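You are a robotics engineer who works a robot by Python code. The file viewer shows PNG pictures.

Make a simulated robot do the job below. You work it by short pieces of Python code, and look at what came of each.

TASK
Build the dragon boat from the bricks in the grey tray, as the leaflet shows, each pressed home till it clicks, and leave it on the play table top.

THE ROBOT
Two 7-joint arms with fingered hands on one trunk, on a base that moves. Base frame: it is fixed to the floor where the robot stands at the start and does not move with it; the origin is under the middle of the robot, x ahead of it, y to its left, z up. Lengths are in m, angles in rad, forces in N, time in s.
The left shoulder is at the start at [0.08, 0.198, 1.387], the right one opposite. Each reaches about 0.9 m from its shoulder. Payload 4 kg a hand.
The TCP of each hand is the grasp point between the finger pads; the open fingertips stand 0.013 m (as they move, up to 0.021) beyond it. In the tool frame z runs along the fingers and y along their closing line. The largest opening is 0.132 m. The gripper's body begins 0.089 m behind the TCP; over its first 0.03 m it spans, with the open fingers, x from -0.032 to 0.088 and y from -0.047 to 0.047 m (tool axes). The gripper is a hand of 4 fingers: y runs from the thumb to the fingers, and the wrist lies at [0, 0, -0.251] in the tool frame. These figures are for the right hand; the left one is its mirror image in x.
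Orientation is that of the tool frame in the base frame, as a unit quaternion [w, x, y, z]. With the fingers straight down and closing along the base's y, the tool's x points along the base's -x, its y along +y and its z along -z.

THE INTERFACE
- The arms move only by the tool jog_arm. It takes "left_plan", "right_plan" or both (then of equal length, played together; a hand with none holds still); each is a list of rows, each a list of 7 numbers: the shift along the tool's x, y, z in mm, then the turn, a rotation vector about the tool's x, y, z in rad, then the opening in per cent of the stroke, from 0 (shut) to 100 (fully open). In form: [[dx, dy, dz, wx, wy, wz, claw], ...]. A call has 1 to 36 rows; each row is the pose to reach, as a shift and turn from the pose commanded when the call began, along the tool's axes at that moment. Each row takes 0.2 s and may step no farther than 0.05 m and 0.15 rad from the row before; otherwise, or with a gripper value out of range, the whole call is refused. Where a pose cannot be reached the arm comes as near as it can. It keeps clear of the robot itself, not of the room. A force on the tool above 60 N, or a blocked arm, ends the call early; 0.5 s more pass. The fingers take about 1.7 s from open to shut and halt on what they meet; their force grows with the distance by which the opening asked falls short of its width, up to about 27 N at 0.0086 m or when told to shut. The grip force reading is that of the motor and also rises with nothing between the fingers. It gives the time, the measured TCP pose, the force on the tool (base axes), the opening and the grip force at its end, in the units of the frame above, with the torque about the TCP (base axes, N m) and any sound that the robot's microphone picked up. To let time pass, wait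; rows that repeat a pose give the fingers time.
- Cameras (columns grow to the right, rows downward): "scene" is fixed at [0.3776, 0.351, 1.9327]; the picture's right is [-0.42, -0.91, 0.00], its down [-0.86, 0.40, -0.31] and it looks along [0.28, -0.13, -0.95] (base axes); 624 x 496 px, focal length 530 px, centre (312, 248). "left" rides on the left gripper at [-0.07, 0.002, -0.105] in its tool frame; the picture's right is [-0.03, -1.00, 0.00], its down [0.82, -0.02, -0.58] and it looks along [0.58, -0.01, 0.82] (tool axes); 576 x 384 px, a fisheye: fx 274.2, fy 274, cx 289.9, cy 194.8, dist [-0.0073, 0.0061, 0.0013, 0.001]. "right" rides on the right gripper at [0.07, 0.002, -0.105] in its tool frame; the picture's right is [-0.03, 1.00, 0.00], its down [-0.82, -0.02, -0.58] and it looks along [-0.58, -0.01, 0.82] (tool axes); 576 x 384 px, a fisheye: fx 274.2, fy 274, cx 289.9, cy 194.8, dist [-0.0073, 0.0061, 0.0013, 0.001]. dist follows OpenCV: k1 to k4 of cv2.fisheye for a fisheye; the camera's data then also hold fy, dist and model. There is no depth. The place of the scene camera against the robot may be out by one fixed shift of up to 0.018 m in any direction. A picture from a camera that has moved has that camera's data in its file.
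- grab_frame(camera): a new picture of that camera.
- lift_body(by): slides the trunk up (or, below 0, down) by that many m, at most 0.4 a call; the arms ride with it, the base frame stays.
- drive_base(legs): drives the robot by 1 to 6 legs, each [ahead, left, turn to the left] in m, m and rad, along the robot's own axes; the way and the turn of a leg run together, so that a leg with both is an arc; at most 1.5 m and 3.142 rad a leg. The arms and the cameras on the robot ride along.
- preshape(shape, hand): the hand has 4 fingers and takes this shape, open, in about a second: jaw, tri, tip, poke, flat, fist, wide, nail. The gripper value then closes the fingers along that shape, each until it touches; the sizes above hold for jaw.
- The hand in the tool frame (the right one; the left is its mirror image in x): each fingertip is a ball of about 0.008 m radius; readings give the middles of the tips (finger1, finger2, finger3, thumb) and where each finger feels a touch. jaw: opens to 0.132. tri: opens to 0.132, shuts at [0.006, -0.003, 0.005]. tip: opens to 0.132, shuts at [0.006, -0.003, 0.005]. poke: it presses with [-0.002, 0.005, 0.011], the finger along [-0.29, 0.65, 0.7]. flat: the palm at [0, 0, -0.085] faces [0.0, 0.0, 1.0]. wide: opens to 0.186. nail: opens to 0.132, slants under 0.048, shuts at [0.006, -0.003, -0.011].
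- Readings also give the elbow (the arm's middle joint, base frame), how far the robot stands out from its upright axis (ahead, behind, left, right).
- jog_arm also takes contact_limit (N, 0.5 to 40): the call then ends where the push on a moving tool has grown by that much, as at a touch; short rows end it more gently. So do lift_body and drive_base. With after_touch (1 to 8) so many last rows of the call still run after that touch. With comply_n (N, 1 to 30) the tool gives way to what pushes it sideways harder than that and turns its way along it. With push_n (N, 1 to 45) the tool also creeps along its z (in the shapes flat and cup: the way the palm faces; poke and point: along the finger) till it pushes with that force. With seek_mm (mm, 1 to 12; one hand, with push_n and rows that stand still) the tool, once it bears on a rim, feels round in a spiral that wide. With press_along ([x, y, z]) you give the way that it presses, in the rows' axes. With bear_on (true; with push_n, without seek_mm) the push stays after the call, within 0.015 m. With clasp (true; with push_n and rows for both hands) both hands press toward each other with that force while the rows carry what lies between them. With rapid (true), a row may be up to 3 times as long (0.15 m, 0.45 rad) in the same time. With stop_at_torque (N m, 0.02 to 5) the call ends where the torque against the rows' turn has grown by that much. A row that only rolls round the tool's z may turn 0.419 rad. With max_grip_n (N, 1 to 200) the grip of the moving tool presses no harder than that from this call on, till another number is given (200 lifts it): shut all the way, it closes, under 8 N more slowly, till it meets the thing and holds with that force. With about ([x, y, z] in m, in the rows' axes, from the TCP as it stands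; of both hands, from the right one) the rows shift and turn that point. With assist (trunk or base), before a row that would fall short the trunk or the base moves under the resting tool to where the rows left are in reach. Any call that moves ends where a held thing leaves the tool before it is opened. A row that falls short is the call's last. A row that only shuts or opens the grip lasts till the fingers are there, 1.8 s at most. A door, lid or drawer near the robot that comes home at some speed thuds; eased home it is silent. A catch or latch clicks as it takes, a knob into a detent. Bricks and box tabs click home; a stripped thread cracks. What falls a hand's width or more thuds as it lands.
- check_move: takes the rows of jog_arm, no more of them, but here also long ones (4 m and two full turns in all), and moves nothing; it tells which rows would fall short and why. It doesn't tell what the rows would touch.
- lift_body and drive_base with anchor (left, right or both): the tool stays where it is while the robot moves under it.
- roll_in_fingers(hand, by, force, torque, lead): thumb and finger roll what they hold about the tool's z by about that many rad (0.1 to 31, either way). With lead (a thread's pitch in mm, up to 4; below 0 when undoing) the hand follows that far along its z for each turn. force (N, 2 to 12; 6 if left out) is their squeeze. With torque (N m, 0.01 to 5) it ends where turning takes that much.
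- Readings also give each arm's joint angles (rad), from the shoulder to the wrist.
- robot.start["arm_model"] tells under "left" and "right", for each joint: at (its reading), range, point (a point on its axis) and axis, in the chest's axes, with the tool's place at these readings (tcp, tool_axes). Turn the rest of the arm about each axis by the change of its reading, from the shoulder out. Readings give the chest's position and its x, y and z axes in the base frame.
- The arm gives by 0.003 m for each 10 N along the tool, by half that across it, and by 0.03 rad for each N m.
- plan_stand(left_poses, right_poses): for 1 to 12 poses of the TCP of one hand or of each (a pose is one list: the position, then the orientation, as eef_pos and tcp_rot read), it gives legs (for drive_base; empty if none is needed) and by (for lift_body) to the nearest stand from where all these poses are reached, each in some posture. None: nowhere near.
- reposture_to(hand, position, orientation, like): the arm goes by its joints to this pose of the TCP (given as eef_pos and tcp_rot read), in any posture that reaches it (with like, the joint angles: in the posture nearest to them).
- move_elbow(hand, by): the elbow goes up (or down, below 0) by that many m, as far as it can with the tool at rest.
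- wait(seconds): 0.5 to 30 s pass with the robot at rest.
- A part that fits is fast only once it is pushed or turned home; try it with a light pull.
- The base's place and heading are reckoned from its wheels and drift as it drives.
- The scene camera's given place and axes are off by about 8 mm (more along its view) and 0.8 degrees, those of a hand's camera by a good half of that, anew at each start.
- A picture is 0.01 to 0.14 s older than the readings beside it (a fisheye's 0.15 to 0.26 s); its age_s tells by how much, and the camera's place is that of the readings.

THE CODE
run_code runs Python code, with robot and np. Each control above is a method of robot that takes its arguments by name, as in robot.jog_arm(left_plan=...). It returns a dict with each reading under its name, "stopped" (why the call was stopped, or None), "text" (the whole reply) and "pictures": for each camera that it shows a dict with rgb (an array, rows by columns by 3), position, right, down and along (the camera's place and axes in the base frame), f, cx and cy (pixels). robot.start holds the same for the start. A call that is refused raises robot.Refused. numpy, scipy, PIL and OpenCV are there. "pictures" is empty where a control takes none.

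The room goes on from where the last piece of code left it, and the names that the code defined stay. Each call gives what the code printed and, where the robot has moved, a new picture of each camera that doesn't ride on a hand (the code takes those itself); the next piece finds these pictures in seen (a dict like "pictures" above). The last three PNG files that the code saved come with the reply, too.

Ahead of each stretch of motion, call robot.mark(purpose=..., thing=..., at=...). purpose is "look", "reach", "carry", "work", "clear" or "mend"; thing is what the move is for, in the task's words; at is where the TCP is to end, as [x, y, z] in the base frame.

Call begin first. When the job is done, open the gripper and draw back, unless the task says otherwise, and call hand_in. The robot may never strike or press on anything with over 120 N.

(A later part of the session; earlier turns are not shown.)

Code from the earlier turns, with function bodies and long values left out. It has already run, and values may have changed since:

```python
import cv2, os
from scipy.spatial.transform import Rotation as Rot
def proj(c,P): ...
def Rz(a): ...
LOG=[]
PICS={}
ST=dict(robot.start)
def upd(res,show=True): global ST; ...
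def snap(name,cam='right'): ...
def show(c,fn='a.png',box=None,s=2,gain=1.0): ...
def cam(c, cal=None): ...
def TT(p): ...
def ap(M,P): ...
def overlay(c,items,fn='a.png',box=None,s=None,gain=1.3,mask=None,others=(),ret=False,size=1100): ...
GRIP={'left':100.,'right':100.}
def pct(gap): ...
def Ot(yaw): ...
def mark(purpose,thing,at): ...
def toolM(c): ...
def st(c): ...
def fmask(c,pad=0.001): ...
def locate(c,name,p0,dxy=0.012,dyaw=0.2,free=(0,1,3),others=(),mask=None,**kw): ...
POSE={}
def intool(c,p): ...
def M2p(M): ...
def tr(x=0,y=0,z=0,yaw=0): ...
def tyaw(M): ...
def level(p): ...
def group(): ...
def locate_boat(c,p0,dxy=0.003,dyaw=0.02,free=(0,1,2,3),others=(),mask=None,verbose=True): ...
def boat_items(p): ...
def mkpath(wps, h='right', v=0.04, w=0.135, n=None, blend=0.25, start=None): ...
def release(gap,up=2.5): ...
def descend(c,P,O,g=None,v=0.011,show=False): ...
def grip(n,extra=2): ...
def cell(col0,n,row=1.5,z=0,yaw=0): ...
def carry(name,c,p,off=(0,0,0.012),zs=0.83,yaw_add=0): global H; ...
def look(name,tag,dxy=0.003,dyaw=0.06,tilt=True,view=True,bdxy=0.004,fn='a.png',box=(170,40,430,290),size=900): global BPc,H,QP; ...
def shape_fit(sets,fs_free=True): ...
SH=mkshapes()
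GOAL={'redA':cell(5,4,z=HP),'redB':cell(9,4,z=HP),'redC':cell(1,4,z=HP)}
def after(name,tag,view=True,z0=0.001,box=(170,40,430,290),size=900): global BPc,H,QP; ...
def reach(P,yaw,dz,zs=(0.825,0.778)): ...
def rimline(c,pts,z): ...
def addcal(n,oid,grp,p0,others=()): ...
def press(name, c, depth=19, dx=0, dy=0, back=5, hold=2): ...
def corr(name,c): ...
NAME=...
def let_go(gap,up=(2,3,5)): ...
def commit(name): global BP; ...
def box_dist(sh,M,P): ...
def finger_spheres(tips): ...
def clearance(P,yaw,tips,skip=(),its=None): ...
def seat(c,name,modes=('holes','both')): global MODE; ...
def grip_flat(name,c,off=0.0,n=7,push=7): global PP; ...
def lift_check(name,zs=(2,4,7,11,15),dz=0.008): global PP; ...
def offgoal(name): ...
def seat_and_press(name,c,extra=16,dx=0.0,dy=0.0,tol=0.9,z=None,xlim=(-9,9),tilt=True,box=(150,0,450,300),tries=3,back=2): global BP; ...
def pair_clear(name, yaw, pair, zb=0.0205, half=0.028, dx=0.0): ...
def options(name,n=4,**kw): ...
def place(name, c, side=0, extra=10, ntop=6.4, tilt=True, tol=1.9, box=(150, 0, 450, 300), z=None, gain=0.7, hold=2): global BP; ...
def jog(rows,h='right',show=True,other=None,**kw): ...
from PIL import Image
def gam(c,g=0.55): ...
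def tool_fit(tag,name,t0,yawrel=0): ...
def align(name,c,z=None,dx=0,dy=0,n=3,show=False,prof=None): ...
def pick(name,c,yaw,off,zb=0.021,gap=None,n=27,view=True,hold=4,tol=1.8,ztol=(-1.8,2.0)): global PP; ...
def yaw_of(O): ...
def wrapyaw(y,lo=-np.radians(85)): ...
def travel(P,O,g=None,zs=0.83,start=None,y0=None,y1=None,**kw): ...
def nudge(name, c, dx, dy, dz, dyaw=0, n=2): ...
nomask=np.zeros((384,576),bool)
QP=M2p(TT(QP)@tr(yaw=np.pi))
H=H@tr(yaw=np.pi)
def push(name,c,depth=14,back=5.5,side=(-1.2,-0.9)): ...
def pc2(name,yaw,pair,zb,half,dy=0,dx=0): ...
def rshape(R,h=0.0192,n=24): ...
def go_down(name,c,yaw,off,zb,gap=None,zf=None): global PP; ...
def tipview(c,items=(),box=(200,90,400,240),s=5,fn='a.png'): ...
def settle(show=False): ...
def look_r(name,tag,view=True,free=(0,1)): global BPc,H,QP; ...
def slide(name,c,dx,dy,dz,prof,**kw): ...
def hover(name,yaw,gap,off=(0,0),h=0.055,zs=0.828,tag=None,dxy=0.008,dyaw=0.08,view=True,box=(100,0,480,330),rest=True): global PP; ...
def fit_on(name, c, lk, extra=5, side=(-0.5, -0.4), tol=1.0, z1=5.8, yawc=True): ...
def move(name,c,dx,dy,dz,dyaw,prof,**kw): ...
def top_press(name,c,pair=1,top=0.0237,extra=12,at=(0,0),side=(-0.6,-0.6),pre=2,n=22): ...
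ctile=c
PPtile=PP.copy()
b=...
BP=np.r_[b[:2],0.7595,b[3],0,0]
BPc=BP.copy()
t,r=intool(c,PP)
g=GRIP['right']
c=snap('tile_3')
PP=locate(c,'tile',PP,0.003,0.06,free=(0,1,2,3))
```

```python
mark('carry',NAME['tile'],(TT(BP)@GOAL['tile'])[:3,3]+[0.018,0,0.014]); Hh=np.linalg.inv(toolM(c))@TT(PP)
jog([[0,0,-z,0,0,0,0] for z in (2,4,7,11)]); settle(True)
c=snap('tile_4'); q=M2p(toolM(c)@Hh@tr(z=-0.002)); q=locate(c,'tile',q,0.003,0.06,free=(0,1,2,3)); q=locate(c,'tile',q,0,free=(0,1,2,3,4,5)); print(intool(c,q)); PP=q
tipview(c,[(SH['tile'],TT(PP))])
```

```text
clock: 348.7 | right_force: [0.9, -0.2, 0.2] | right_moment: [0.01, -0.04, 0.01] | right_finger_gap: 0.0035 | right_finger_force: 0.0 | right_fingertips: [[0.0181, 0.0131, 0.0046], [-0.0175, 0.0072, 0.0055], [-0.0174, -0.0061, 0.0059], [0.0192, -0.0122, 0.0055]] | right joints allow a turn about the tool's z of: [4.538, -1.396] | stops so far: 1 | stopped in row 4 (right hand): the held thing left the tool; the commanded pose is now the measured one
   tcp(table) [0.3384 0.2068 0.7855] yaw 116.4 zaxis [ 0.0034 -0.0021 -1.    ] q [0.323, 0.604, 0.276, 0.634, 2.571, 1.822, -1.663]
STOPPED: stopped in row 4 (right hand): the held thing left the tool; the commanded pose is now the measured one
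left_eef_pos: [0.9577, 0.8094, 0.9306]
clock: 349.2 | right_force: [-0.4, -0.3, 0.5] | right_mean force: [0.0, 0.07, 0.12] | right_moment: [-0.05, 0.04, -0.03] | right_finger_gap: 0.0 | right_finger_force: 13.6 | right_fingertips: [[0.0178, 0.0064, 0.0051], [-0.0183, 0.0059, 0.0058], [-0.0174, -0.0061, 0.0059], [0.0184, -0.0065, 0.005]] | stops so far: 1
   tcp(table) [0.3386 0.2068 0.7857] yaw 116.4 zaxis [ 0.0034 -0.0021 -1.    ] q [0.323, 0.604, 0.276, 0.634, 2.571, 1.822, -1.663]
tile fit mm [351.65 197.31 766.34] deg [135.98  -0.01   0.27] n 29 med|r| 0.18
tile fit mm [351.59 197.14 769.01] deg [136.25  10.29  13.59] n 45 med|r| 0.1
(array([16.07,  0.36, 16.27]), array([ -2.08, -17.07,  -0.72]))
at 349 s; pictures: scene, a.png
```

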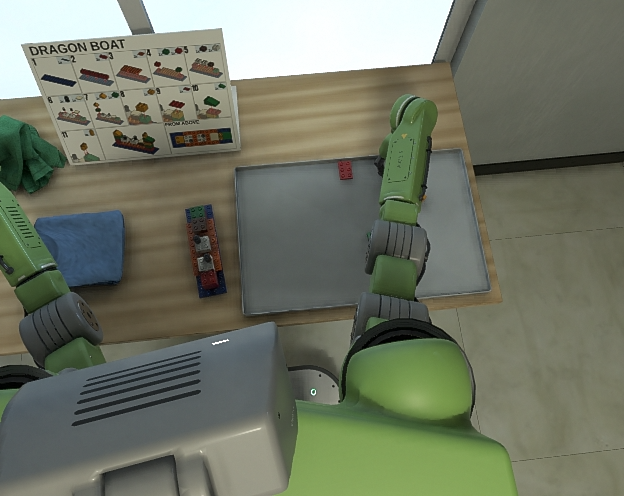

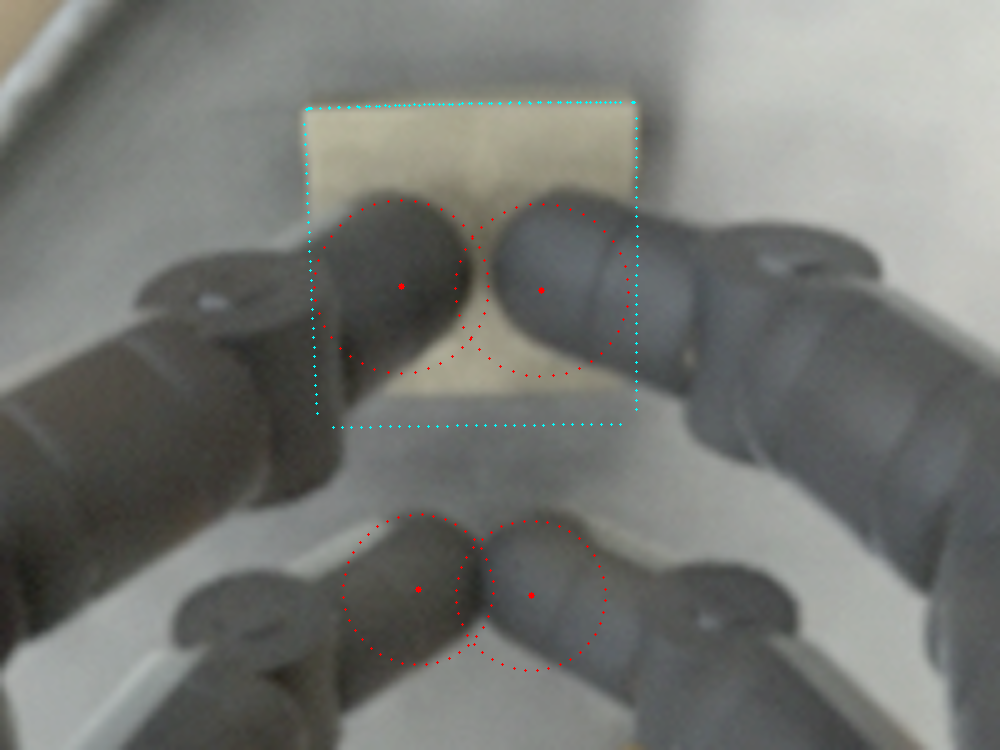

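```python
PP=locate(c,'tile',np.r_[0.3525,0.1965,0.7643,np.radians(135.8),0,0],0.003,0.03,free=(0,1,3)); POSE['tile']=PP.copy()
mark('mend',NAME['tile'],PP[:3]+[0,0,0.014])
jog([[0,0,-10,0,0,0,0],[0,0,-22,0,0,0,10],[0,0,-27,0,0,0,20]],show=False)
res=robot.preshape(shape='nail',hand='right'); LOG.append(res['text']); upd(res,True); GRIP['right']=100
jog([[0,0,0,0,0,0,pct(0.042)]]); settle(True)
c=snap('tile_5'); PP=locate(c,'tile',PP,0.004,0.03,free=(0,1,2,3)); print(intool(c,PP))
tipview(c,[(SH['tile'],TT(PP))],box=(150,50,450,280),s=3.5)
```

```text
tile fit mm [352.63 196.51 764.3 ] deg [135.84   0.     0.  ] n 40 med|r| 0.26
clock: 351.2 | right_force: [-1.0, -0.9, 0.7] | right_moment: [0.0, 0.0, -0.02] | right_finger_gap: 0.123 | right_finger_force: 0.0 | right_fingertips: [[0.0189, 0.0733, 0.0054], [-0.0182, 0.0731, 0.0054], [-0.0177, -0.073, 0.0057], [0.0186, -0.0728, 0.005]] | stops so far: 1
   tcp(table) [0.3395 0.2078 0.8129] yaw 116.4 zaxis [ 0.0034 -0.0021 -1.    ] q [0.321, 0.559, 0.363, 0.675, 2.513, 1.937, -1.717]
clock: 353.9 | right_force: [-0.1, 0.8, -0.1] | right_mean force: [-0.14, 0.09, 0.11] | right_moment: [-0.03, 0.0, -0.01] | right_finger_gap: 0.0387 | right_finger_force: 0.0 | right_fingertips: [[0.0178, 0.027, -0.0115], [-0.0184, 0.0281, -0.0116], [-0.018, -0.027, -0.0109], [0.0187, -0.0276, -0.0109]] | right joints allow a turn about the tool's z of: [4.712, -1.396] | stops so far: 1
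   tcp(table) [0.3394 0.2077 0.8128] yaw 116.4 zaxis [ 0.0034 -0.0021 -1.    ] q [0.321, 0.559, 0.363, 0.675, 2.513, 1.937, -1.717]
clock: 354.4 | right_force: [0.2, 0.5, 0.5] | right_mean force: [0.01, 0.12, 0.01] | right_moment: [-0.01, -0.01, 0.0] | right_finger_gap: 0.0389 | right_finger_force: 0.1 | right_fingertips: [[0.0178, 0.029, -0.0101], [-0.0179, 0.029, -0.0109], [-0.0175, -0.0289, -0.0113], [0.019, -0.029, -0.0115]] | stops so far: 1
   tcp(table) [0.3394 0.2077 0.8128] yaw 116.4 zaxis [ 0.0034 -0.0021 -1.    ] q [0.321, 0.559, 0.363, 0.675, 2.513, 1.937, -1.717]
tile fit mm [352.1  196.53 763.99] deg [135.82   0.     0.  ] n 69 med|r| 0.12
(array([17.58,  0.6 , 47.76]), array([-0.12, -0.08, -0.3 ]))
at 354 s; pictures: scene, a.png
```

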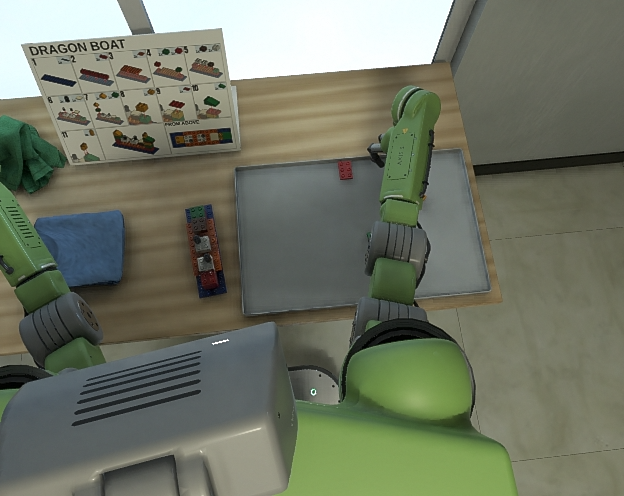

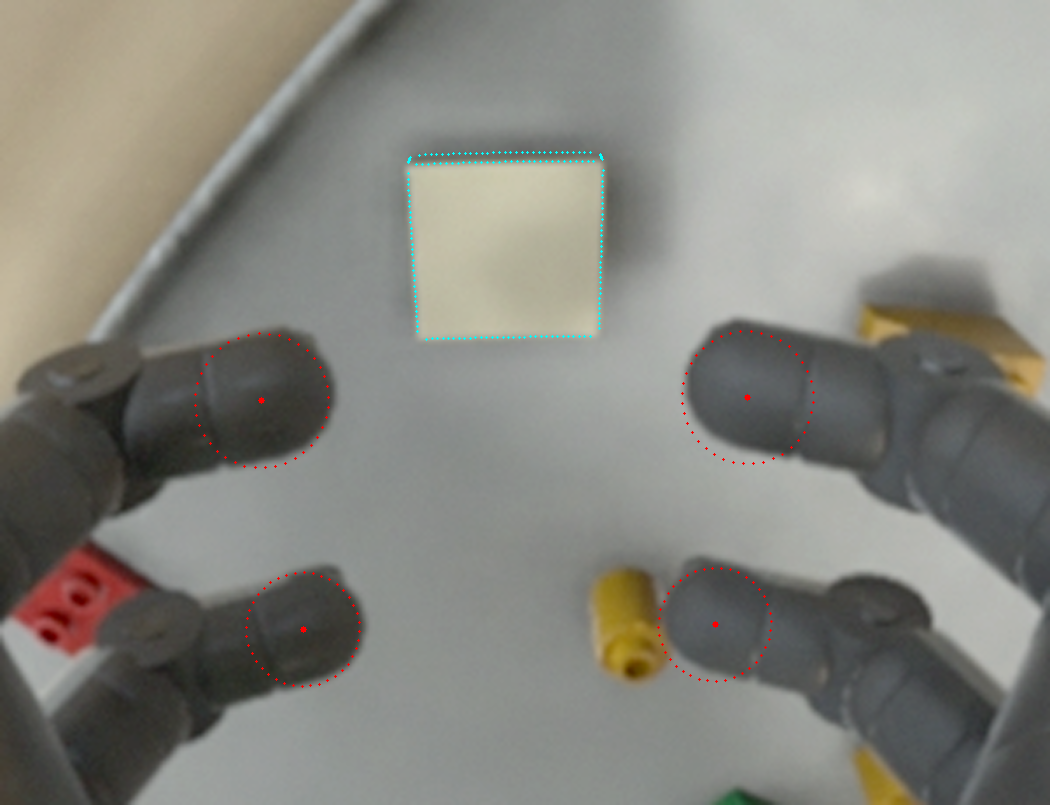

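```python
from scipy.optimize import least_squares
def on_plane_x(c,uv,x):
    f=lambda p:(proj(cam(c),ap(toolM(c),[x,p[0]/1000,p[1]/1000])[None])[0]-uv)
    return least_squares(f,[0,-10]).x.round(1)
px=lambda u,v:np.array([150+u/3.5-0.5,50+v/3.5-0.5])
for nm,uv,x in[('nearL joint',px(80,370),0.027),('nearR joint',px(935,360),0.027),('farL joint',px(150,632),-0.009),('farR joint',px(880,607),-0.009),('farL nail',px(335,570),-0.014),('farR nail',px(690,560),-0.014)]:
    print(nm,on_plane_x(c,uv,x))
# jaw reference
cj=PICS['tile_2']; print('jaw ref',on_plane_x(cj,np.array([200+100/5,90+635/5])-0.5,-0.009),on_plane_x(cj,np.array([200+940/5,90+615/5])-0.5,-0.009))
show(gam(c,0.55),'a.png',box=(150,120,300,270),s=7,gain=1.3)
```

```text
nearL joint [-48.7 -17.1]
nearR joint [ 49.  -17.3]
farL joint [-46.9 -21.5]
farR joint [ 49.5 -18.5]
farL nail [-25.1  -2.3]
farR nail [26.5 -1. ]
jaw ref [-35.8 -11.6] [ 45.  -10.4]
at 354 s; pictures: a.png
```

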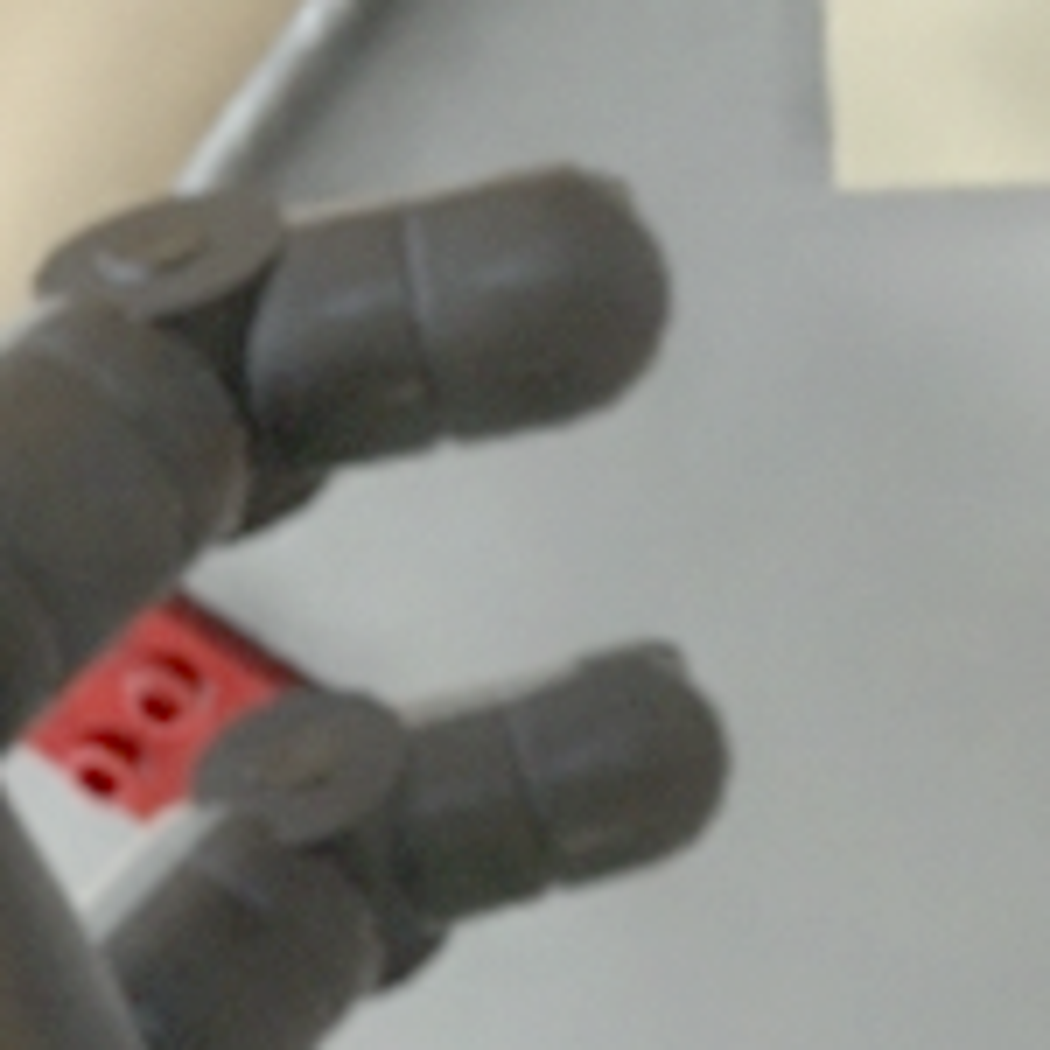

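```python
def on_plane_z(c,uv,z,p0=(0.37,0.2)):
    f=lambda p:(proj(cam(c),np.array([[p[0],p[1],z]]))[0]-uv)
    return least_squares(f,p0,x_scale=1e-3).x
im=cv2.resize(np.clip(gam(c,0.7)['rgb'][20:200,140:330]*1.2,0,255).astype(np.uint8),None,fx=6,fy=6,interpolation=cv2.INTER_CUBIC)
for u,z,col in[(0.389,0.7815,(255,0,0)),(0.393,0.7815,(0,255,0)),(0.397,0.7815,(0,0,255)),(0.389,0.764,(255,255,0)),(0.393,0.764,(0,255,255))]:
    W=np.c_[np.full(30,u),np.linspace(0.15,0.26,30),np.full(30,z)]
    for a,b_ in proj(cam(c),W): cv2.circle(im,(int((a-140+0.5)*6),int((b_-20+0.5)*6)),2,col,-1)
Image.fromarray(im).save('a.png')
```

```text
at 354 s; pictures: a.png
```

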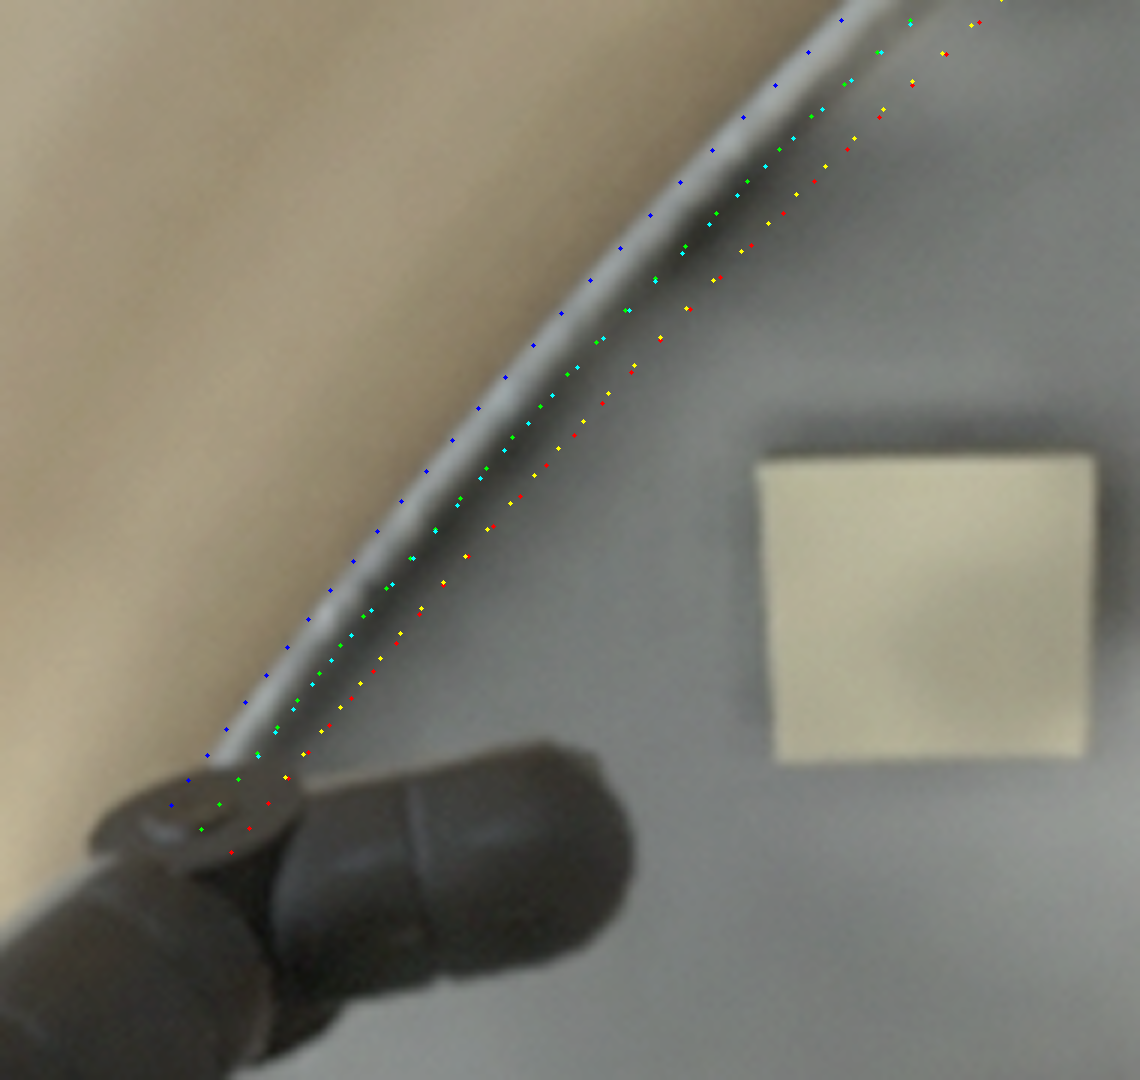

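```python
descend(c,ap(TT(PP),[0.024,0,0.003]),Ot(PP[3]),pct(0.0365)); settle(True)
c=snap('tile_6'); PP=locate(c,'tile',PP,0.004,0.02,free=(0,1,2,3),mask=nomask); t,r=intool(c,PP); print(t,r)
tipview(c,[(SH['tile'],TT(PP))],box=(150,50,450,280),s=3.5)
```

```text
clock: 356.5 | right_force: [0.1, 0.6, -0.8] | right_mean force: [0.24, 0.25, 0.32] | right_moment: [-0.03, -0.02, 0.02] | right_finger_gap: 0.0383 | right_finger_force: 0.1 | right_fingertips: [[0.0174, 0.0269, -0.0105], [-0.0182, 0.0274, -0.0102], [-0.0176, -0.0268, -0.0116], [0.019, -0.0273, -0.0108]] | stops so far: 1
   tcp(table) [0.3347 0.2111 0.7663] yaw 116.4 zaxis [ 0.0034 -0.0021 -1.    ] q [0.318, 0.606, 0.237, 0.625, 2.599, 1.759, -1.628]
tile fit mm [351.67 196.2  763.6 ] deg [135.71   0.     0.  ] n 68 med|r| 0.13
[23.74  0.11  1.9 ] [-0.13 -0.15 -0.23]
at 357 s; pictures: scene, a.png
```

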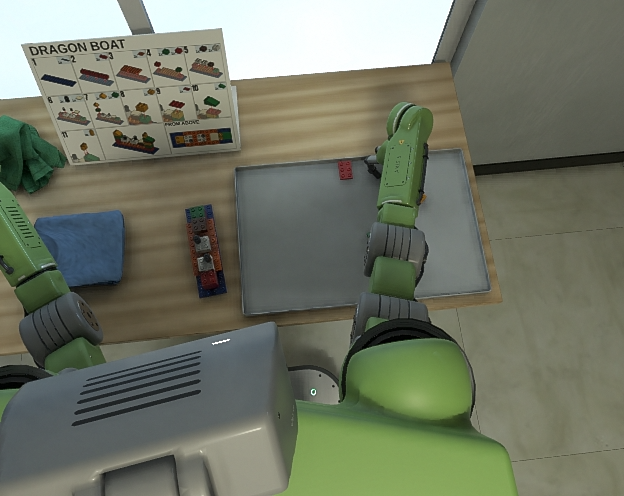

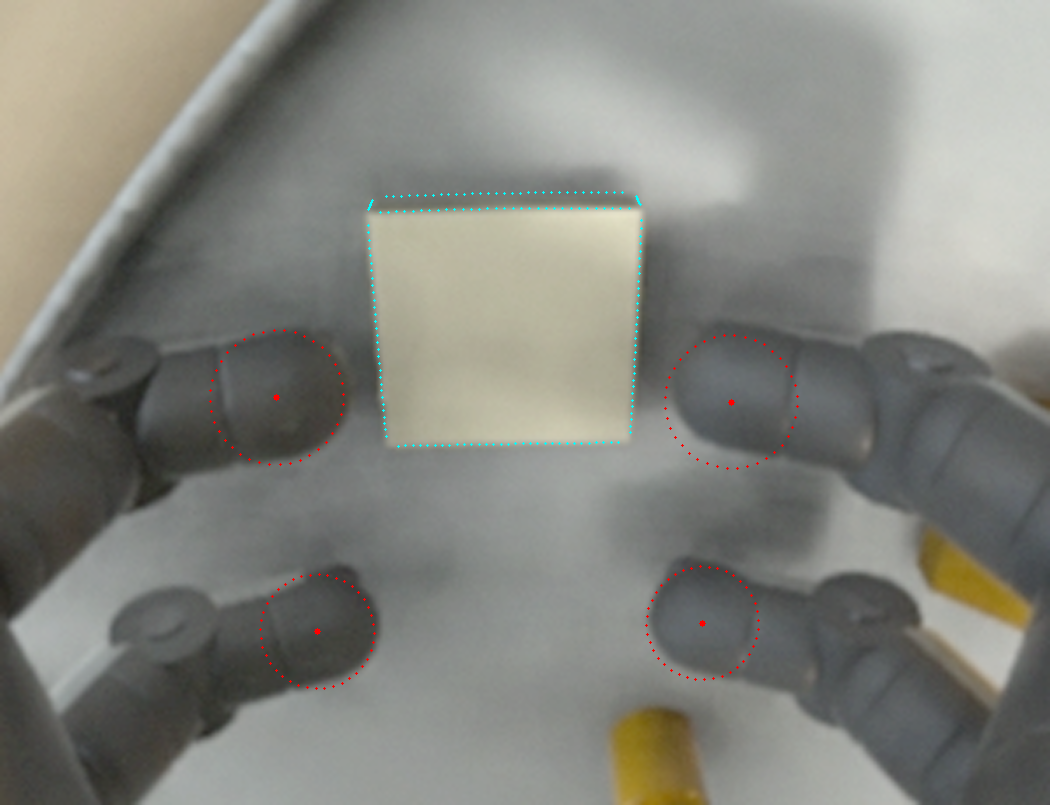

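```python
g=GRIP['right']
jog([[0,0,3.0,0,0,0,g]]*4,push_n=3)
jog([[0,0,0,0,0,0,0]]*4,push_n=3,max_grip_n=5); settle(True)
c=snap('tile_7'); PP=locate(c,'tile',PP,0.004,0.06,free=(0,1,2,3),mask=nomask); t,r=intool(c,PP); print(t,r)
tipview(c,[(SH['tile'],TT(PP))],box=(200,80,400,260),s=5)
```

```text
clock: 357.5 | right_force: [1.0, -0.9, 2.8] | right_mean force: [0.05, -0.19, 1.66] | right_moment: [0.0, 0.05, 0.03] | right_finger_gap: 0.0383 | right_finger_force: 0.0 | right_fingertips: [[0.0174, 0.0269, -0.0105], [-0.0172, 0.0264, -0.0102], [-0.0178, -0.0254, -0.0113], [0.019, -0.0273, -0.0108]] | right_touch: [[0.0162, 0.0225, -0.0025], [-0.0199, 0.0222, -0.0028], [-0.0207, -0.0222, -0.003], -] | right joints allow a turn about the tool's z of: [4.538, -1.396] | stops so far: 1
   tcp(table) [0.3343 0.21   0.7606] yaw 116.5 zaxis [ 0.0041 -0.0049 -1.    ] q [0.316, 0.623, 0.215, 0.609, 2.611, 1.731, -1.616]
clock: 358.8 | right_force: [1.0, 0.1, 3.1] | right_mean force: [0.01, -0.2, 2.92] | right_moment: [0.03, 0.0, -0.04] | right_finger_gap: 0.0221 | right_finger_force: 0.2 | right_fingertips: [[0.018, 0.0219, -0.011], [-0.0174, 0.013, -0.0108], [-0.0179, -0.0129, -0.0115], [0.0191, -0.0248, -0.0114]] | right_touch: [-, [-0.0184, 0.0127, -0.0031], [-0.0179, -0.0126, -0.0032], [0.0142, -0.0211, -0.0029]] | right joints allow a turn about the tool's z of: [4.538, -1.396] | stops so far: 1
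   tcp(table) [0.334  0.2102 0.7603] yaw 116.5 zaxis [ 0.0034 -0.0021 -1.    ] q [0.318, 0.62, 0.216, 0.611, 2.611, 1.733, -1.616]
clock: 359.3 | right_force: [0.8, 0.3, 3.2] | right_mean force: [0.18, 0.32, 2.95] | right_moment: [0.04, 0.03, 0.0] | right_finger_gap: 0.0169 | right_finger_force: 5.2 | right_fingertips: [[0.018, 0.0219, -0.011], [-0.0179, 0.007, -0.0106], [-0.0181, -0.0063, -0.0109], [0.0191, -0.0248, -0.0114]] | right_touch: [-, -, [-0.018, -0.0032, -0.0073], [0.0143, -0.0196, -0.0034]] | stops so far: 1
   tcp(table) [0.3341 0.2102 0.7603] yaw 116.5 zaxis [ 0.0034 -0.0021 -1.    ] q [0.318, 0.62, 0.216, 0.613, 2.611, 1.733, -1.616]
tile fit mm [354.   196.03 764.74] deg [135.81   0.     0.  ] n 71 med|r| 0.12
[23.78 -0.84 -3.28] [-0.11 -0.21 -0.3 ]
at 359 s; pictures: scene, a.png
```

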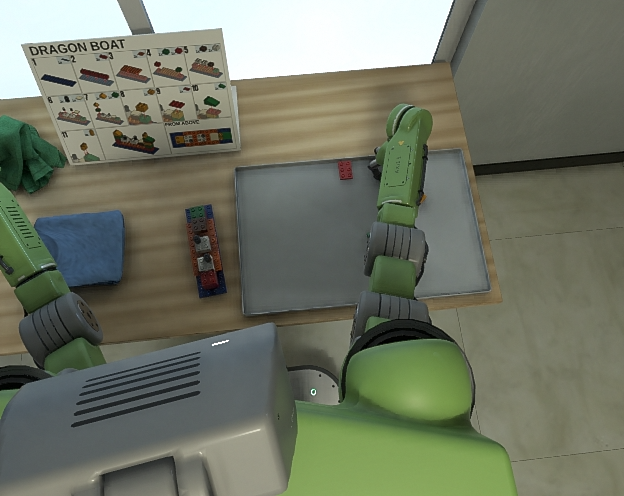

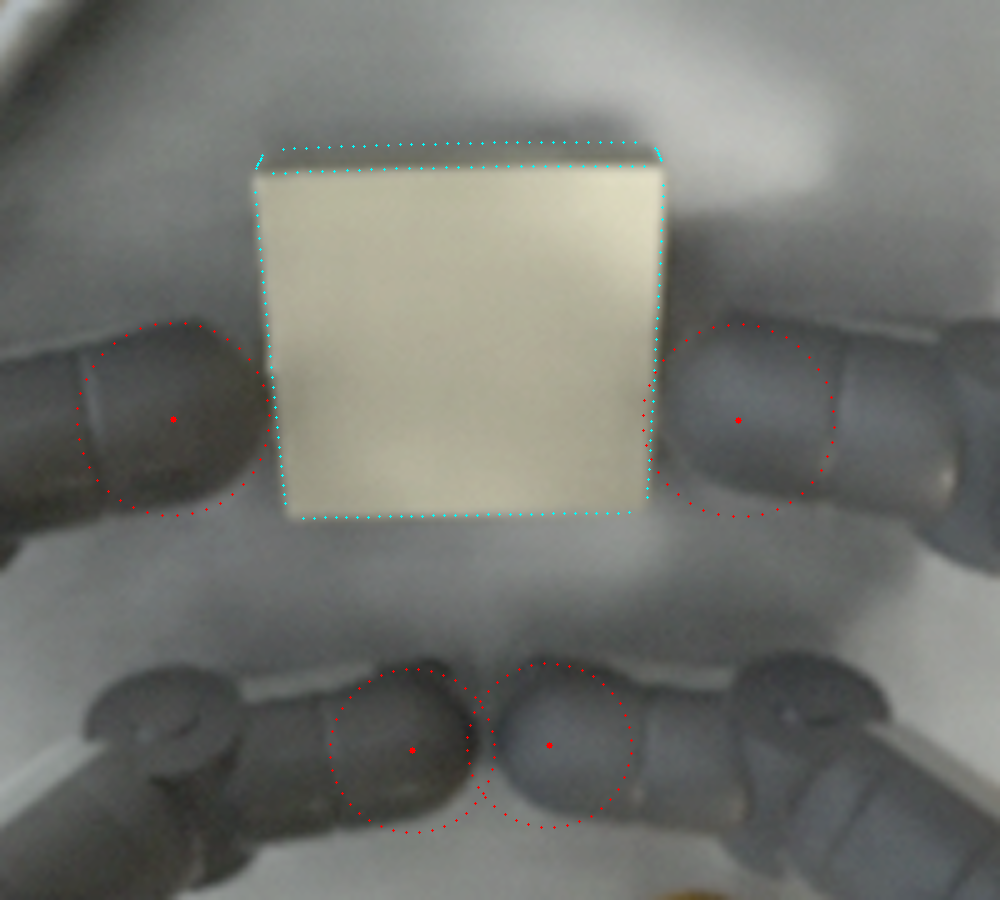

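```python
jog([[0,0,0,0,0,0,0]]*2,max_grip_n=14); settle(True)
c=snap('tile_8'); PP=locate(c,'tile',PP,0.003,0.06,free=(0,1,2,3),mask=nomask); t,r=intool(c,PP); print(t,r)
tipview(c,[(SH['tile'],TT(PP))],box=(200,80,400,260),s=5)
```

```text
clock: 360.0 | right_force: [0.5, 0.0, 3.4] | right_mean force: [0.41, 0.39, 3.3] | right_moment: [-0.06, -0.03, 0.05] | right_finger_gap: 0.0119 | right_finger_force: 14.2 | right_fingertips: [[0.0172, 0.0215, -0.0109], [-0.0183, 0.0065, -0.0115], [-0.0181, -0.0063, -0.0109], [0.0184, -0.02, -0.0097]] | right_touch: [[0.0187, 0.0173, -0.0077], -, -, [0.0199, -0.0149, -0.0073]] | right joints allow a turn about the tool's z of: [4.538, -1.396] | stops so far: 1
   tcp(table) [0.3343 0.2104 0.7608] yaw 116.4 zaxis [ 0.0057 -0.0059 -1.    ] q [0.316, 0.616, 0.218, 0.614, 2.611, 1.733, -1.616]
clock: 360.5 | right_force: [-0.1, 0.1, 3.5] | right_mean force: [0.02, 0.56, 4.46] | right_moment: [-0.05, -0.01, 0.02] | right_finger_gap: 0.0118 | right_finger_force: 14.1 | right_fingertips: [[0.0172, 0.0215, -0.0109], [-0.0183, 0.0065, -0.0115], [-0.0181, -0.0063, -0.0109], [0.0184, -0.02, -0.0097]] | right_touch: [[0.0196, 0.0167, -0.0061], -, -, [0.0204, -0.0157, -0.0064]] | stops so far: 1
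   tcp(table) [0.3342 0.2104 0.7607] yaw 116.4 zaxis [ 0.0047 -0.0076 -1.    ] q [0.316, 0.616, 0.218, 0.614, 2.609, 1.733, -1.616]
tile fit mm [351.84 194.57 763.95] deg [135.78   0.     0.  ] n 61 med|r| 0.18
[23.73  1.14 -2.53] [-0.09 -0.38 -0.11]
at 361 s; pictures: scene, a.png
```

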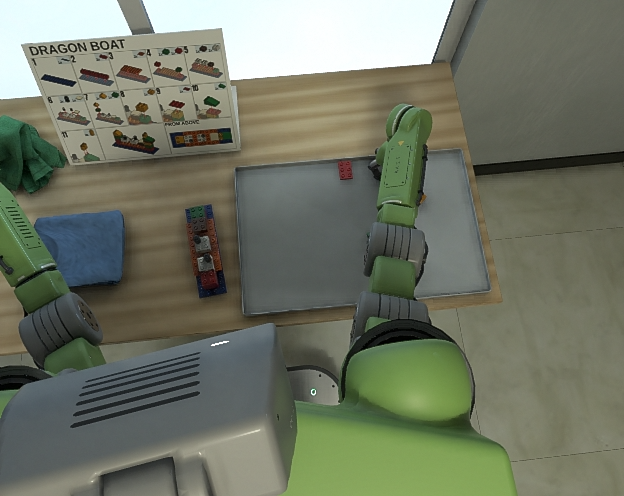

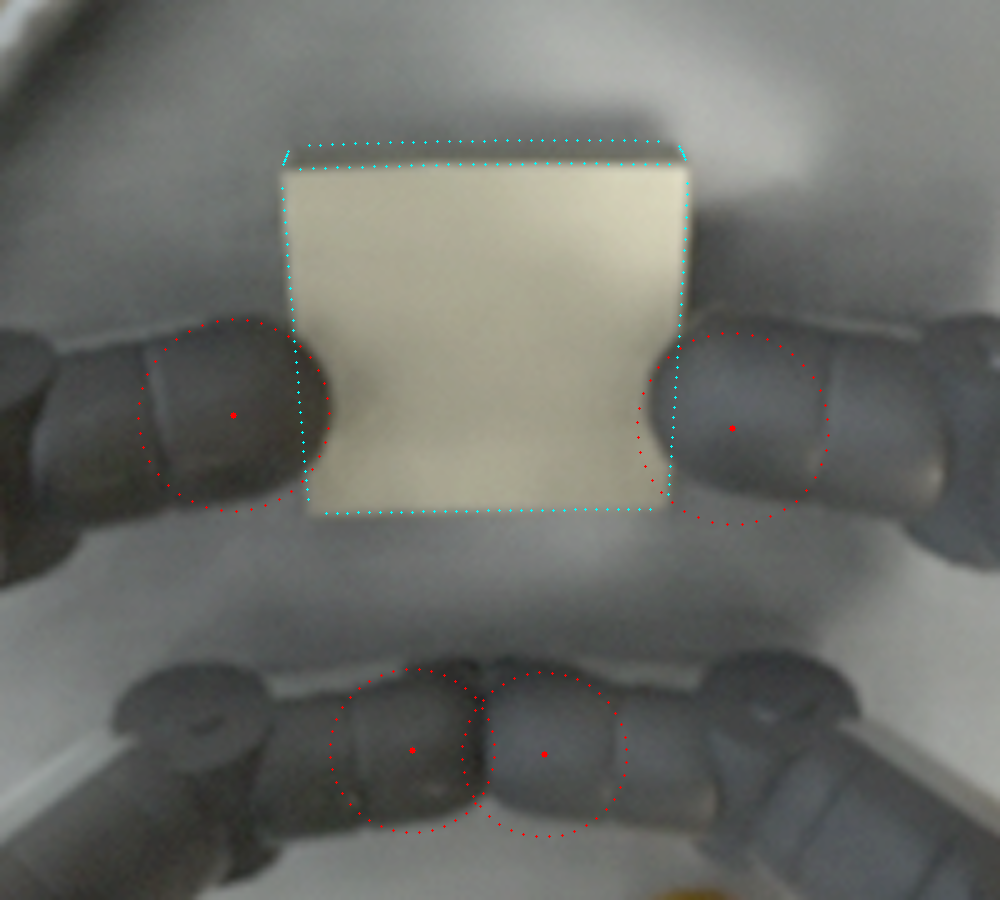

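```python
mark('carry',NAME['tile'],(TT(BP)@GOAL['tile'])[:3,3]+[0.024,0,-0.002]); Hh=np.linalg.inv(toolM(c))@TT(PP)
jog([[0,0,-z,0,0,0,0] for z in (3,8,15)]); settle(True)
c=snap('tile_9'); q=M2p(toolM(c)@Hh); q=locate(c,'tile',q,0.003,0.06,free=(0,1,2,3),mask=nomask); q=locate(c,'tile',q,0,free=(0,1,2,3,4,5),mask=nomask); print(intool(c,q)); PP=q
tipview(c,[(SH['tile'],TT(PP))],box=(200,80,400,260),s=5)
```

```text
clock: 361.5 | right_force: [-0.5, -0.1, -0.5] | right_moment: [0.03, 0.03, -0.02] | right_finger_gap: 0.0106 | right_finger_force: 13.8 | right_fingertips: [[0.0172, 0.0215, -0.0109], [-0.0183, 0.0065, -0.0115], [-0.0181, -0.0063, -0.0109], [0.0189, -0.0204, -0.0101]] | right_touch: [[0.021, 0.016, -0.0043], -, -, [0.0201, -0.0151, -0.0043]] | right joints allow a turn about the tool's z of: [4.538, -1.396] | stops so far: 1
   tcp(table) [0.335  0.2119 0.7737] yaw 116.4 zaxis [ 0.004  -0.0049 -1.    ] q [0.316, 0.588, 0.265, 0.641, 2.583, 1.796, -1.644]
clock: 362.0 | right_force: [-0.5, 0.2, 0.0] | right_mean force: [0.0, 0.05, -0.23] | right_moment: [0.01, 0.02, -0.01] | right_finger_gap: 0.0106 | right_finger_force: 14.0 | right_fingertips: [[0.0172, 0.0215, -0.0109], [-0.0183, 0.0065, -0.0115], [-0.0181, -0.0063, -0.0109], [0.0189, -0.0204, -0.0101]] | right_touch: [[0.021, 0.0164, -0.0043], -, -, [0.02, -0.0147, -0.0038]] | stops so far: 1
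   tcp(table) [0.3355 0.2119 0.7736] yaw 116.24 zaxis [ 0.0051 -0.0032 -1.    ] q [0.316, 0.592, 0.264, 0.639, 2.583, 1.794, -1.644]
tile fit mm [352.39 196.66 772.3 ] deg [134.85   0.18   0.16] n 72 med|r| 0.38
tile fit mm [353.16 196.05 774.13] deg [135.31  -3.11  -1.4 ] n 72 med|r| 0.09
(array([23.88,  0.84, -0.62]), array([-1.34,  3.05,  0.14]))
at 362 s; pictures: scene, a.png
```

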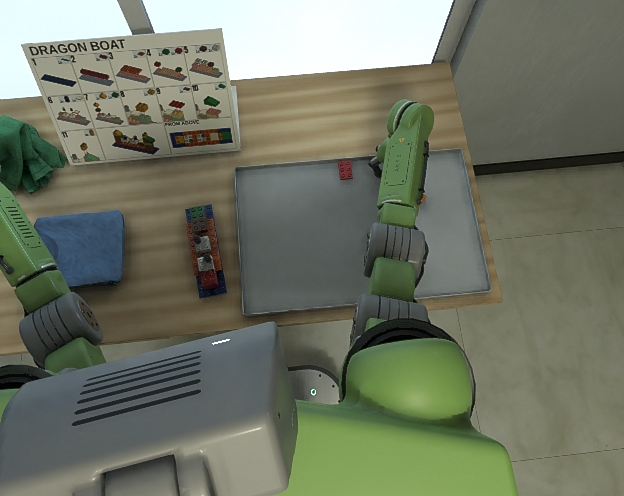

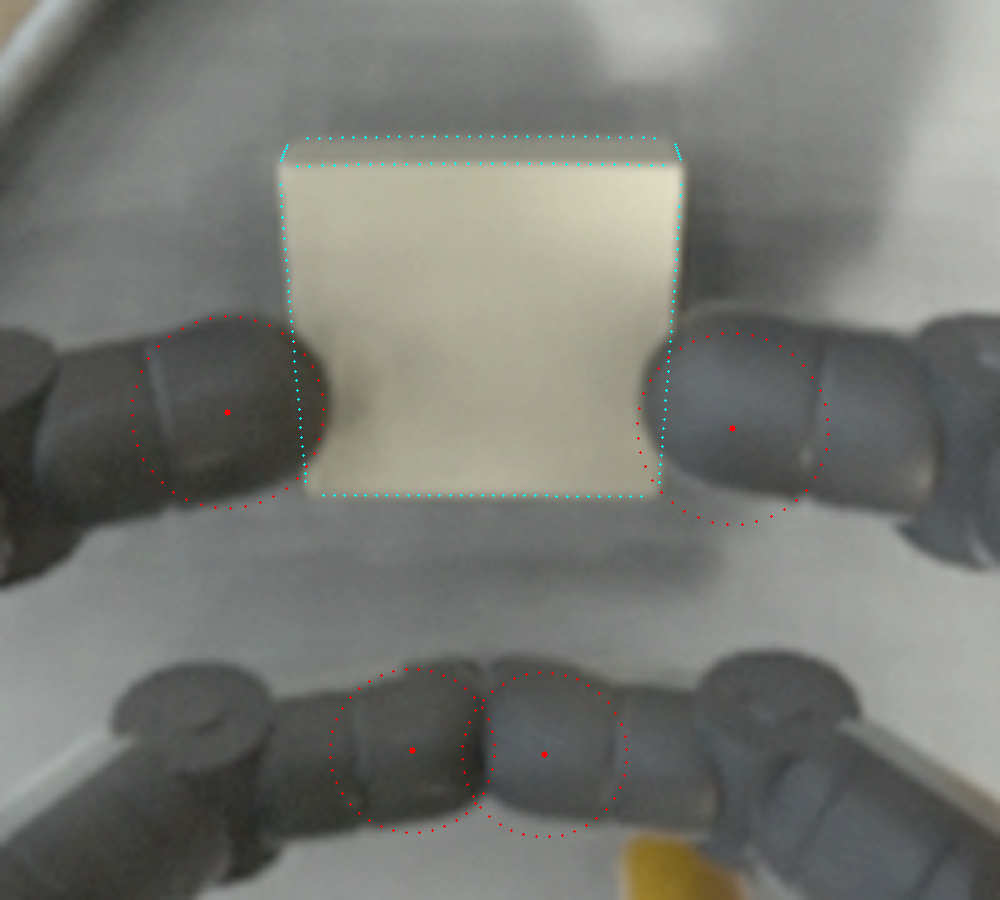

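```python
settle(); settle(True)
c=snap('tile_10'); q=locate(c,'tile',PP,0,free=(0,1,2,3,4,5),mask=nomask); print(intool(c,q)); PP=q
```

```text
clock: 363.0 | right_force: [-0.1, -0.7, 1.1] | right_mean force: [-0.06, 0.31, -0.05] | right_moment: [-0.01, 0.0, -0.03] | right_finger_gap: 0.0106 | right_finger_force: 13.9 | right_fingertips: [[0.0172, 0.0215, -0.0109], [-0.0183, 0.0065, -0.0115], [-0.0181, -0.0063, -0.0109], [0.0189, -0.0204, -0.0101]] | right_touch: [[0.0208, 0.0168, -0.005], -, -, [0.0203, -0.0149, -0.0039]] | stops so far: 1
   tcp(table) [0.3355 0.2119 0.7736] yaw 116.24 zaxis [ 0.0051 -0.0032 -1.    ] q [0.316, 0.592, 0.264, 0.639, 2.583, 1.794, -1.644]
tile fit mm [353.17 196.04 774.12] deg [135.34  -3.17  -1.36] n 70 med|r| 0.07
(array([23.89,  0.84, -0.61]), array([-1.41,  3.06,  0.11]))
at 363 s; pictures: scene
```

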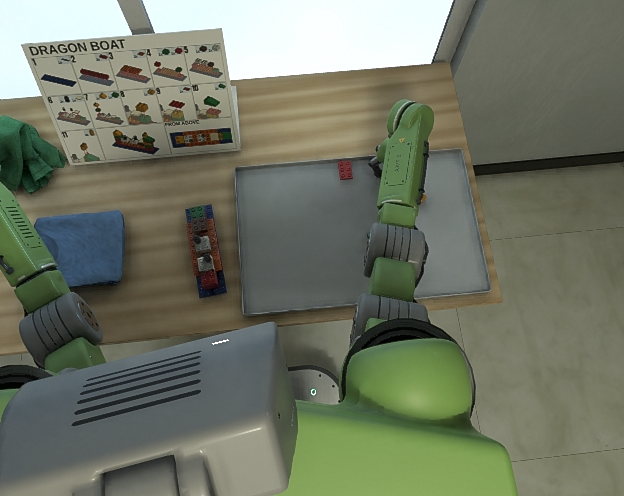

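```python
def carry2(name,c,p,off=(0,0,0.012),zs=0.83,yaw_add=0,k=1.0):
    # as carry, but also levels a part that sits tilted in the hand
    global H
    q=np.array(p,float).copy(); H=np.linalg.inv(toolM(c))@TT(q); q[4:]*=k; Hk=np.linalg.inv(toolM(c))@TT(q)
    Mt=TT(BP)@tr(*off)@GOAL[name]@tr(yaw=yaw_add)@np.linalg.inv(Hk)
    print('target yaw',round(np.degrees(tyaw(Mt)),1),'z axis',Mt[:3,2].round(3))
    return travel(Mt[:3,3],Mt[:3,:3],None,zs=zs,start=st(c))
carry2('tile',c,PP,off=(0.002,0,0.014),zs=0.842); settle()
_fm=fmask
def fmask(c):
    if c['tips'][:,2].mean()>-0.004: return _fm(c)
    cc=cam(c); m=np.zeros((384,576),np.uint8); M=toolM(c)
    for t in c['tips']:
        s=np.sign(t[1]); J=[(t,0.009),(t+[0,s*0.0205,-0.008],0.0115),(np.array([t[0],s*(0.036+0.85*abs(t[1])),-0.045]),0.013),(np.array([t[0],s*0.03,-0.085]),0.015)]
        for (a,ra),(b,rb) in zip(J[:-1],J[1:]):
            for k in np.linspace(0,1,12):
                W=ap(M,a+(b-a)*k); uv=proj(cc,W[None])[0]; d=np.linalg.norm(W-cc['position'])
                if np.all(np.abs(uv)<2000): cv2.circle(m,(int(uv[0]),int(uv[1])),int(274*(ra+(rb-ra)*k)/d+1.5),1,-1)
    return m>0
c=look('tile','tile_11',bdxy=0.008,view=False)
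overlay(c,boat_items(BPc)+[(SH['tile'],TT(QP))],'a.png',gain=1.4,box=(120,0,480,300),size=1000,mask=fmask(c))
```

```text
target yaw 7.5 z axis [ 0.056 -0.018 -0.998]
clock: 368.1 | right_force: [-1.0, 0.2, 0.3] | right_moment: [0.02, -0.01, 0.04] | right_finger_gap: 0.0104 | right_finger_force: 13.7 | right_fingertips: [[0.0183, 0.0207, -0.0097], [-0.0183, 0.0065, -0.0115], [-0.0181, -0.0063, -0.0109], [0.0189, -0.0204, -0.0101]] | right_touch: [[0.0202, 0.0149, -0.0041], -, -, [0.0201, -0.0155, -0.0024]] | right joints allow a turn about the tool's z of: [1.571, -4.363] | stops so far: 1
   tcp(table) [0.2638 0.6734 0.8259] yaw -11.1 zaxis [ 0.0429 -0.0343 -0.9985] q [-0.588, 0.564, 0.169, 0.993, 2.388, 2.084, 1.332]
tile fit mm [239.66 670.27 823.86] deg [ 7.51 -0.28  1.41] n 64 med|r| 0.15
boat fit mm [191.82 669.75 759.05] deg [7.59 0.   0.  ] n 449 med|r| 0.32
   off goal [ 0.02 -5.81 13.61 -0.08 -0.09  1.43] in tool (array([24.2 ,  1.  , -0.45]), array([-1.43,  4.19, -0.04]))
at 369 s; pictures: scene, a.png
```

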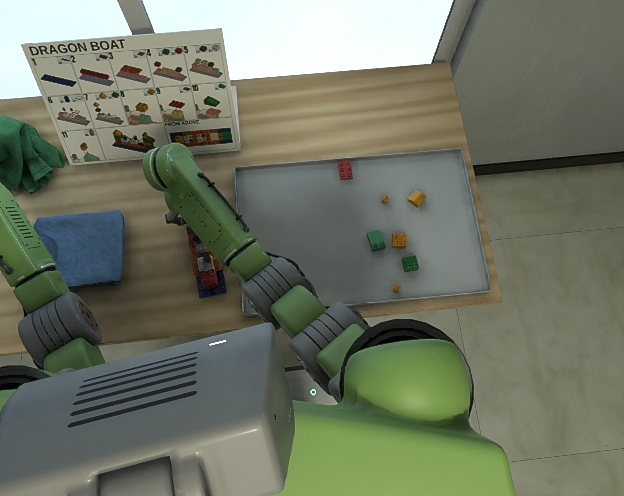

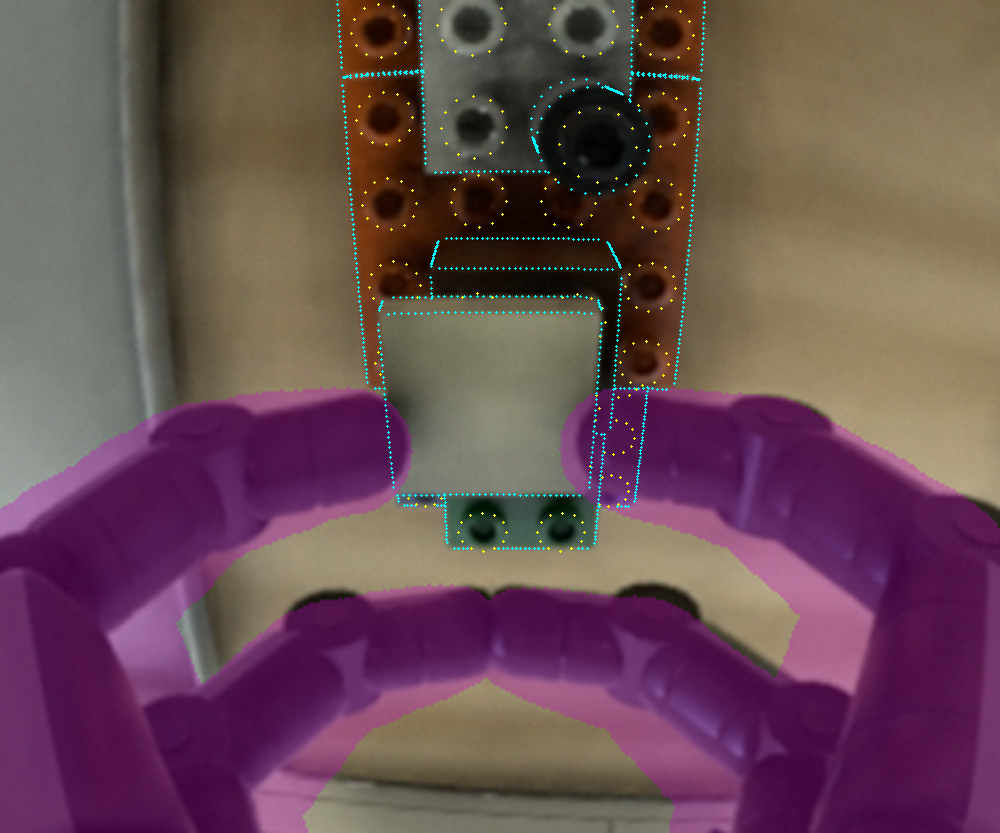

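```python
def move(name,c,dx,dy,dz,dyaw,prof,tilt=(0,0),**kw):
    Rt=toolM(c)[:3,:3].T@Rz(BPc[3]); d=Rt@[dx,dy,0]; v=Rt@[0,0,dz]; g=GRIP['right']; w=Rt@np.radians([tilt[0],tilt[1],dyaw])
    pv=(np.linalg.inv(toolM(c))@TT(QP))[:3,3]*1000; d=d+pv-Rot.from_rotvec(w).apply(pv)
    return jog([[*(d*a+v*b),*(w*a),g] for a,b in prof],show=False,**kw)
def push(name,c,depth=14,back=5.5,side=(-1.2,-0.9)):
    mark('work',NAME[name],st(c)[0]-[0,0,0.004]); g=GRIP['right']; Rt=toolM(c)[:3,:3].T
    rows=[(0,0.25*depth),(0.2,0.65*depth),(0.6,depth),(1,depth),(0.6,0.5*(depth+back)),(0,back)]
    res=jog([[*(Rt@[a*side[0],a*side[1],-z]),0,0,0,g] for a,z in rows]); clk='click' in res['text']; print('CLICK' if clk else 'no click heard'); return clk
lk=lambda t:look('tile',t,dxy=0.0015,dyaw=0.02,view=False)
o=offgoal('tile'); move('tile',c,-0.9*o[0],-0.9*o[1],6.0-o[2],-o[3],[(0.6,0.1),(1,0.55),(1,1)],tilt=(-0.8*o[4],-0.8*o[5])); settle(); c=lk('tile_12')
c,clk=fit_on('tile',c,lk,extra=10,side=(-1.0,-0.8))
if clk is not None: c=after('tile','tile_p',box=(180,30,420,250))
```

```text
tile fit mm [239.56 675.03 817.12] deg [ 6.71 -2.08 -0.39] n 64 med|r| 0.13
boat fit mm [195.11 667.21 758.09] deg [9.55 0.   0.  ] n 173 med|r| 0.76
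   off goal [-2.33  0.33  7.83 -2.84 -2.12 -0.04] in tool (array([24.2 ,  0.62, -0.48]), array([0.75, 4.12, 0.68]))
tile fit mm [241.3  675.32 815.92] deg [ 9.05 -1.55 -0.07] n 57 med|r| 0.11
boat fit mm [193.89 667.3  758.91] deg [7.56 0.   0.  ] n 155 med|r| 0.53
   off goal [ 0.6   1.71  5.82  1.49 -1.54  0.14] in tool (array([24.2 ,  0.54, -0.71]), array([0.18, 4.3 , 0.74]))
tile fit mm [239.89 674.06 814.94] deg [ 8.39 -0.72  0.51] n 63 med|r| 0.12
boat fit mm [187.29 667.17 759.93] deg [6.85 0.   0.  ] n 135 med|r| 0.63
   off goal [ 5.58  0.58  3.81  1.54 -0.65  0.59] in tool (array([24.19,  0.75, -0.4 ]), array([-0.78,  4.65,  0.37]))
tile fit mm [235.37 672.87 815.99] deg [ 6.99 -0.26  0.46] n 65 med|r| 0.08
boat fit mm [192.6  668.1  758.55] deg [7.52 0.   0.  ] n 148 med|r| 0.66
   off goal [-4.44 -0.87  6.24 -0.52 -0.2   0.49] in tool (array([24.1 ,  0.74, -0.26]), array([-0.82,  4.54,  0.53]))
tile fit mm [239.55 672.16 815.56] deg [ 7.54 -0.47  0.75] n 61 med|r| 0.09
boat fit mm [192.27 670.11 759.59] deg [7.76 0.   0.  ] n 340 med|r| 0.23
   off goal [-0.34 -4.35  4.78 -0.22 -0.36  0.81] in tool (array([24.24,  0.7 , -0.54]), array([-0.86,  5.06,  0.39]))
tile fit mm [240.17 675.92 816.55] deg [ 7.72 -0.41  0.36] n 64 med|r| 0.14
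boat fit mm [193.38 669.79 760.22] deg [8.24 0.   0.  ] n 276 med|r| 0.5
   off goal [-0.27 -0.63  5.12 -0.52 -0.35  0.42] in tool (array([24.14,  0.73, -0.27]), array([-0.94,  4.72,  0.33]))
not aligned
at 378 s; pictures: scene
```

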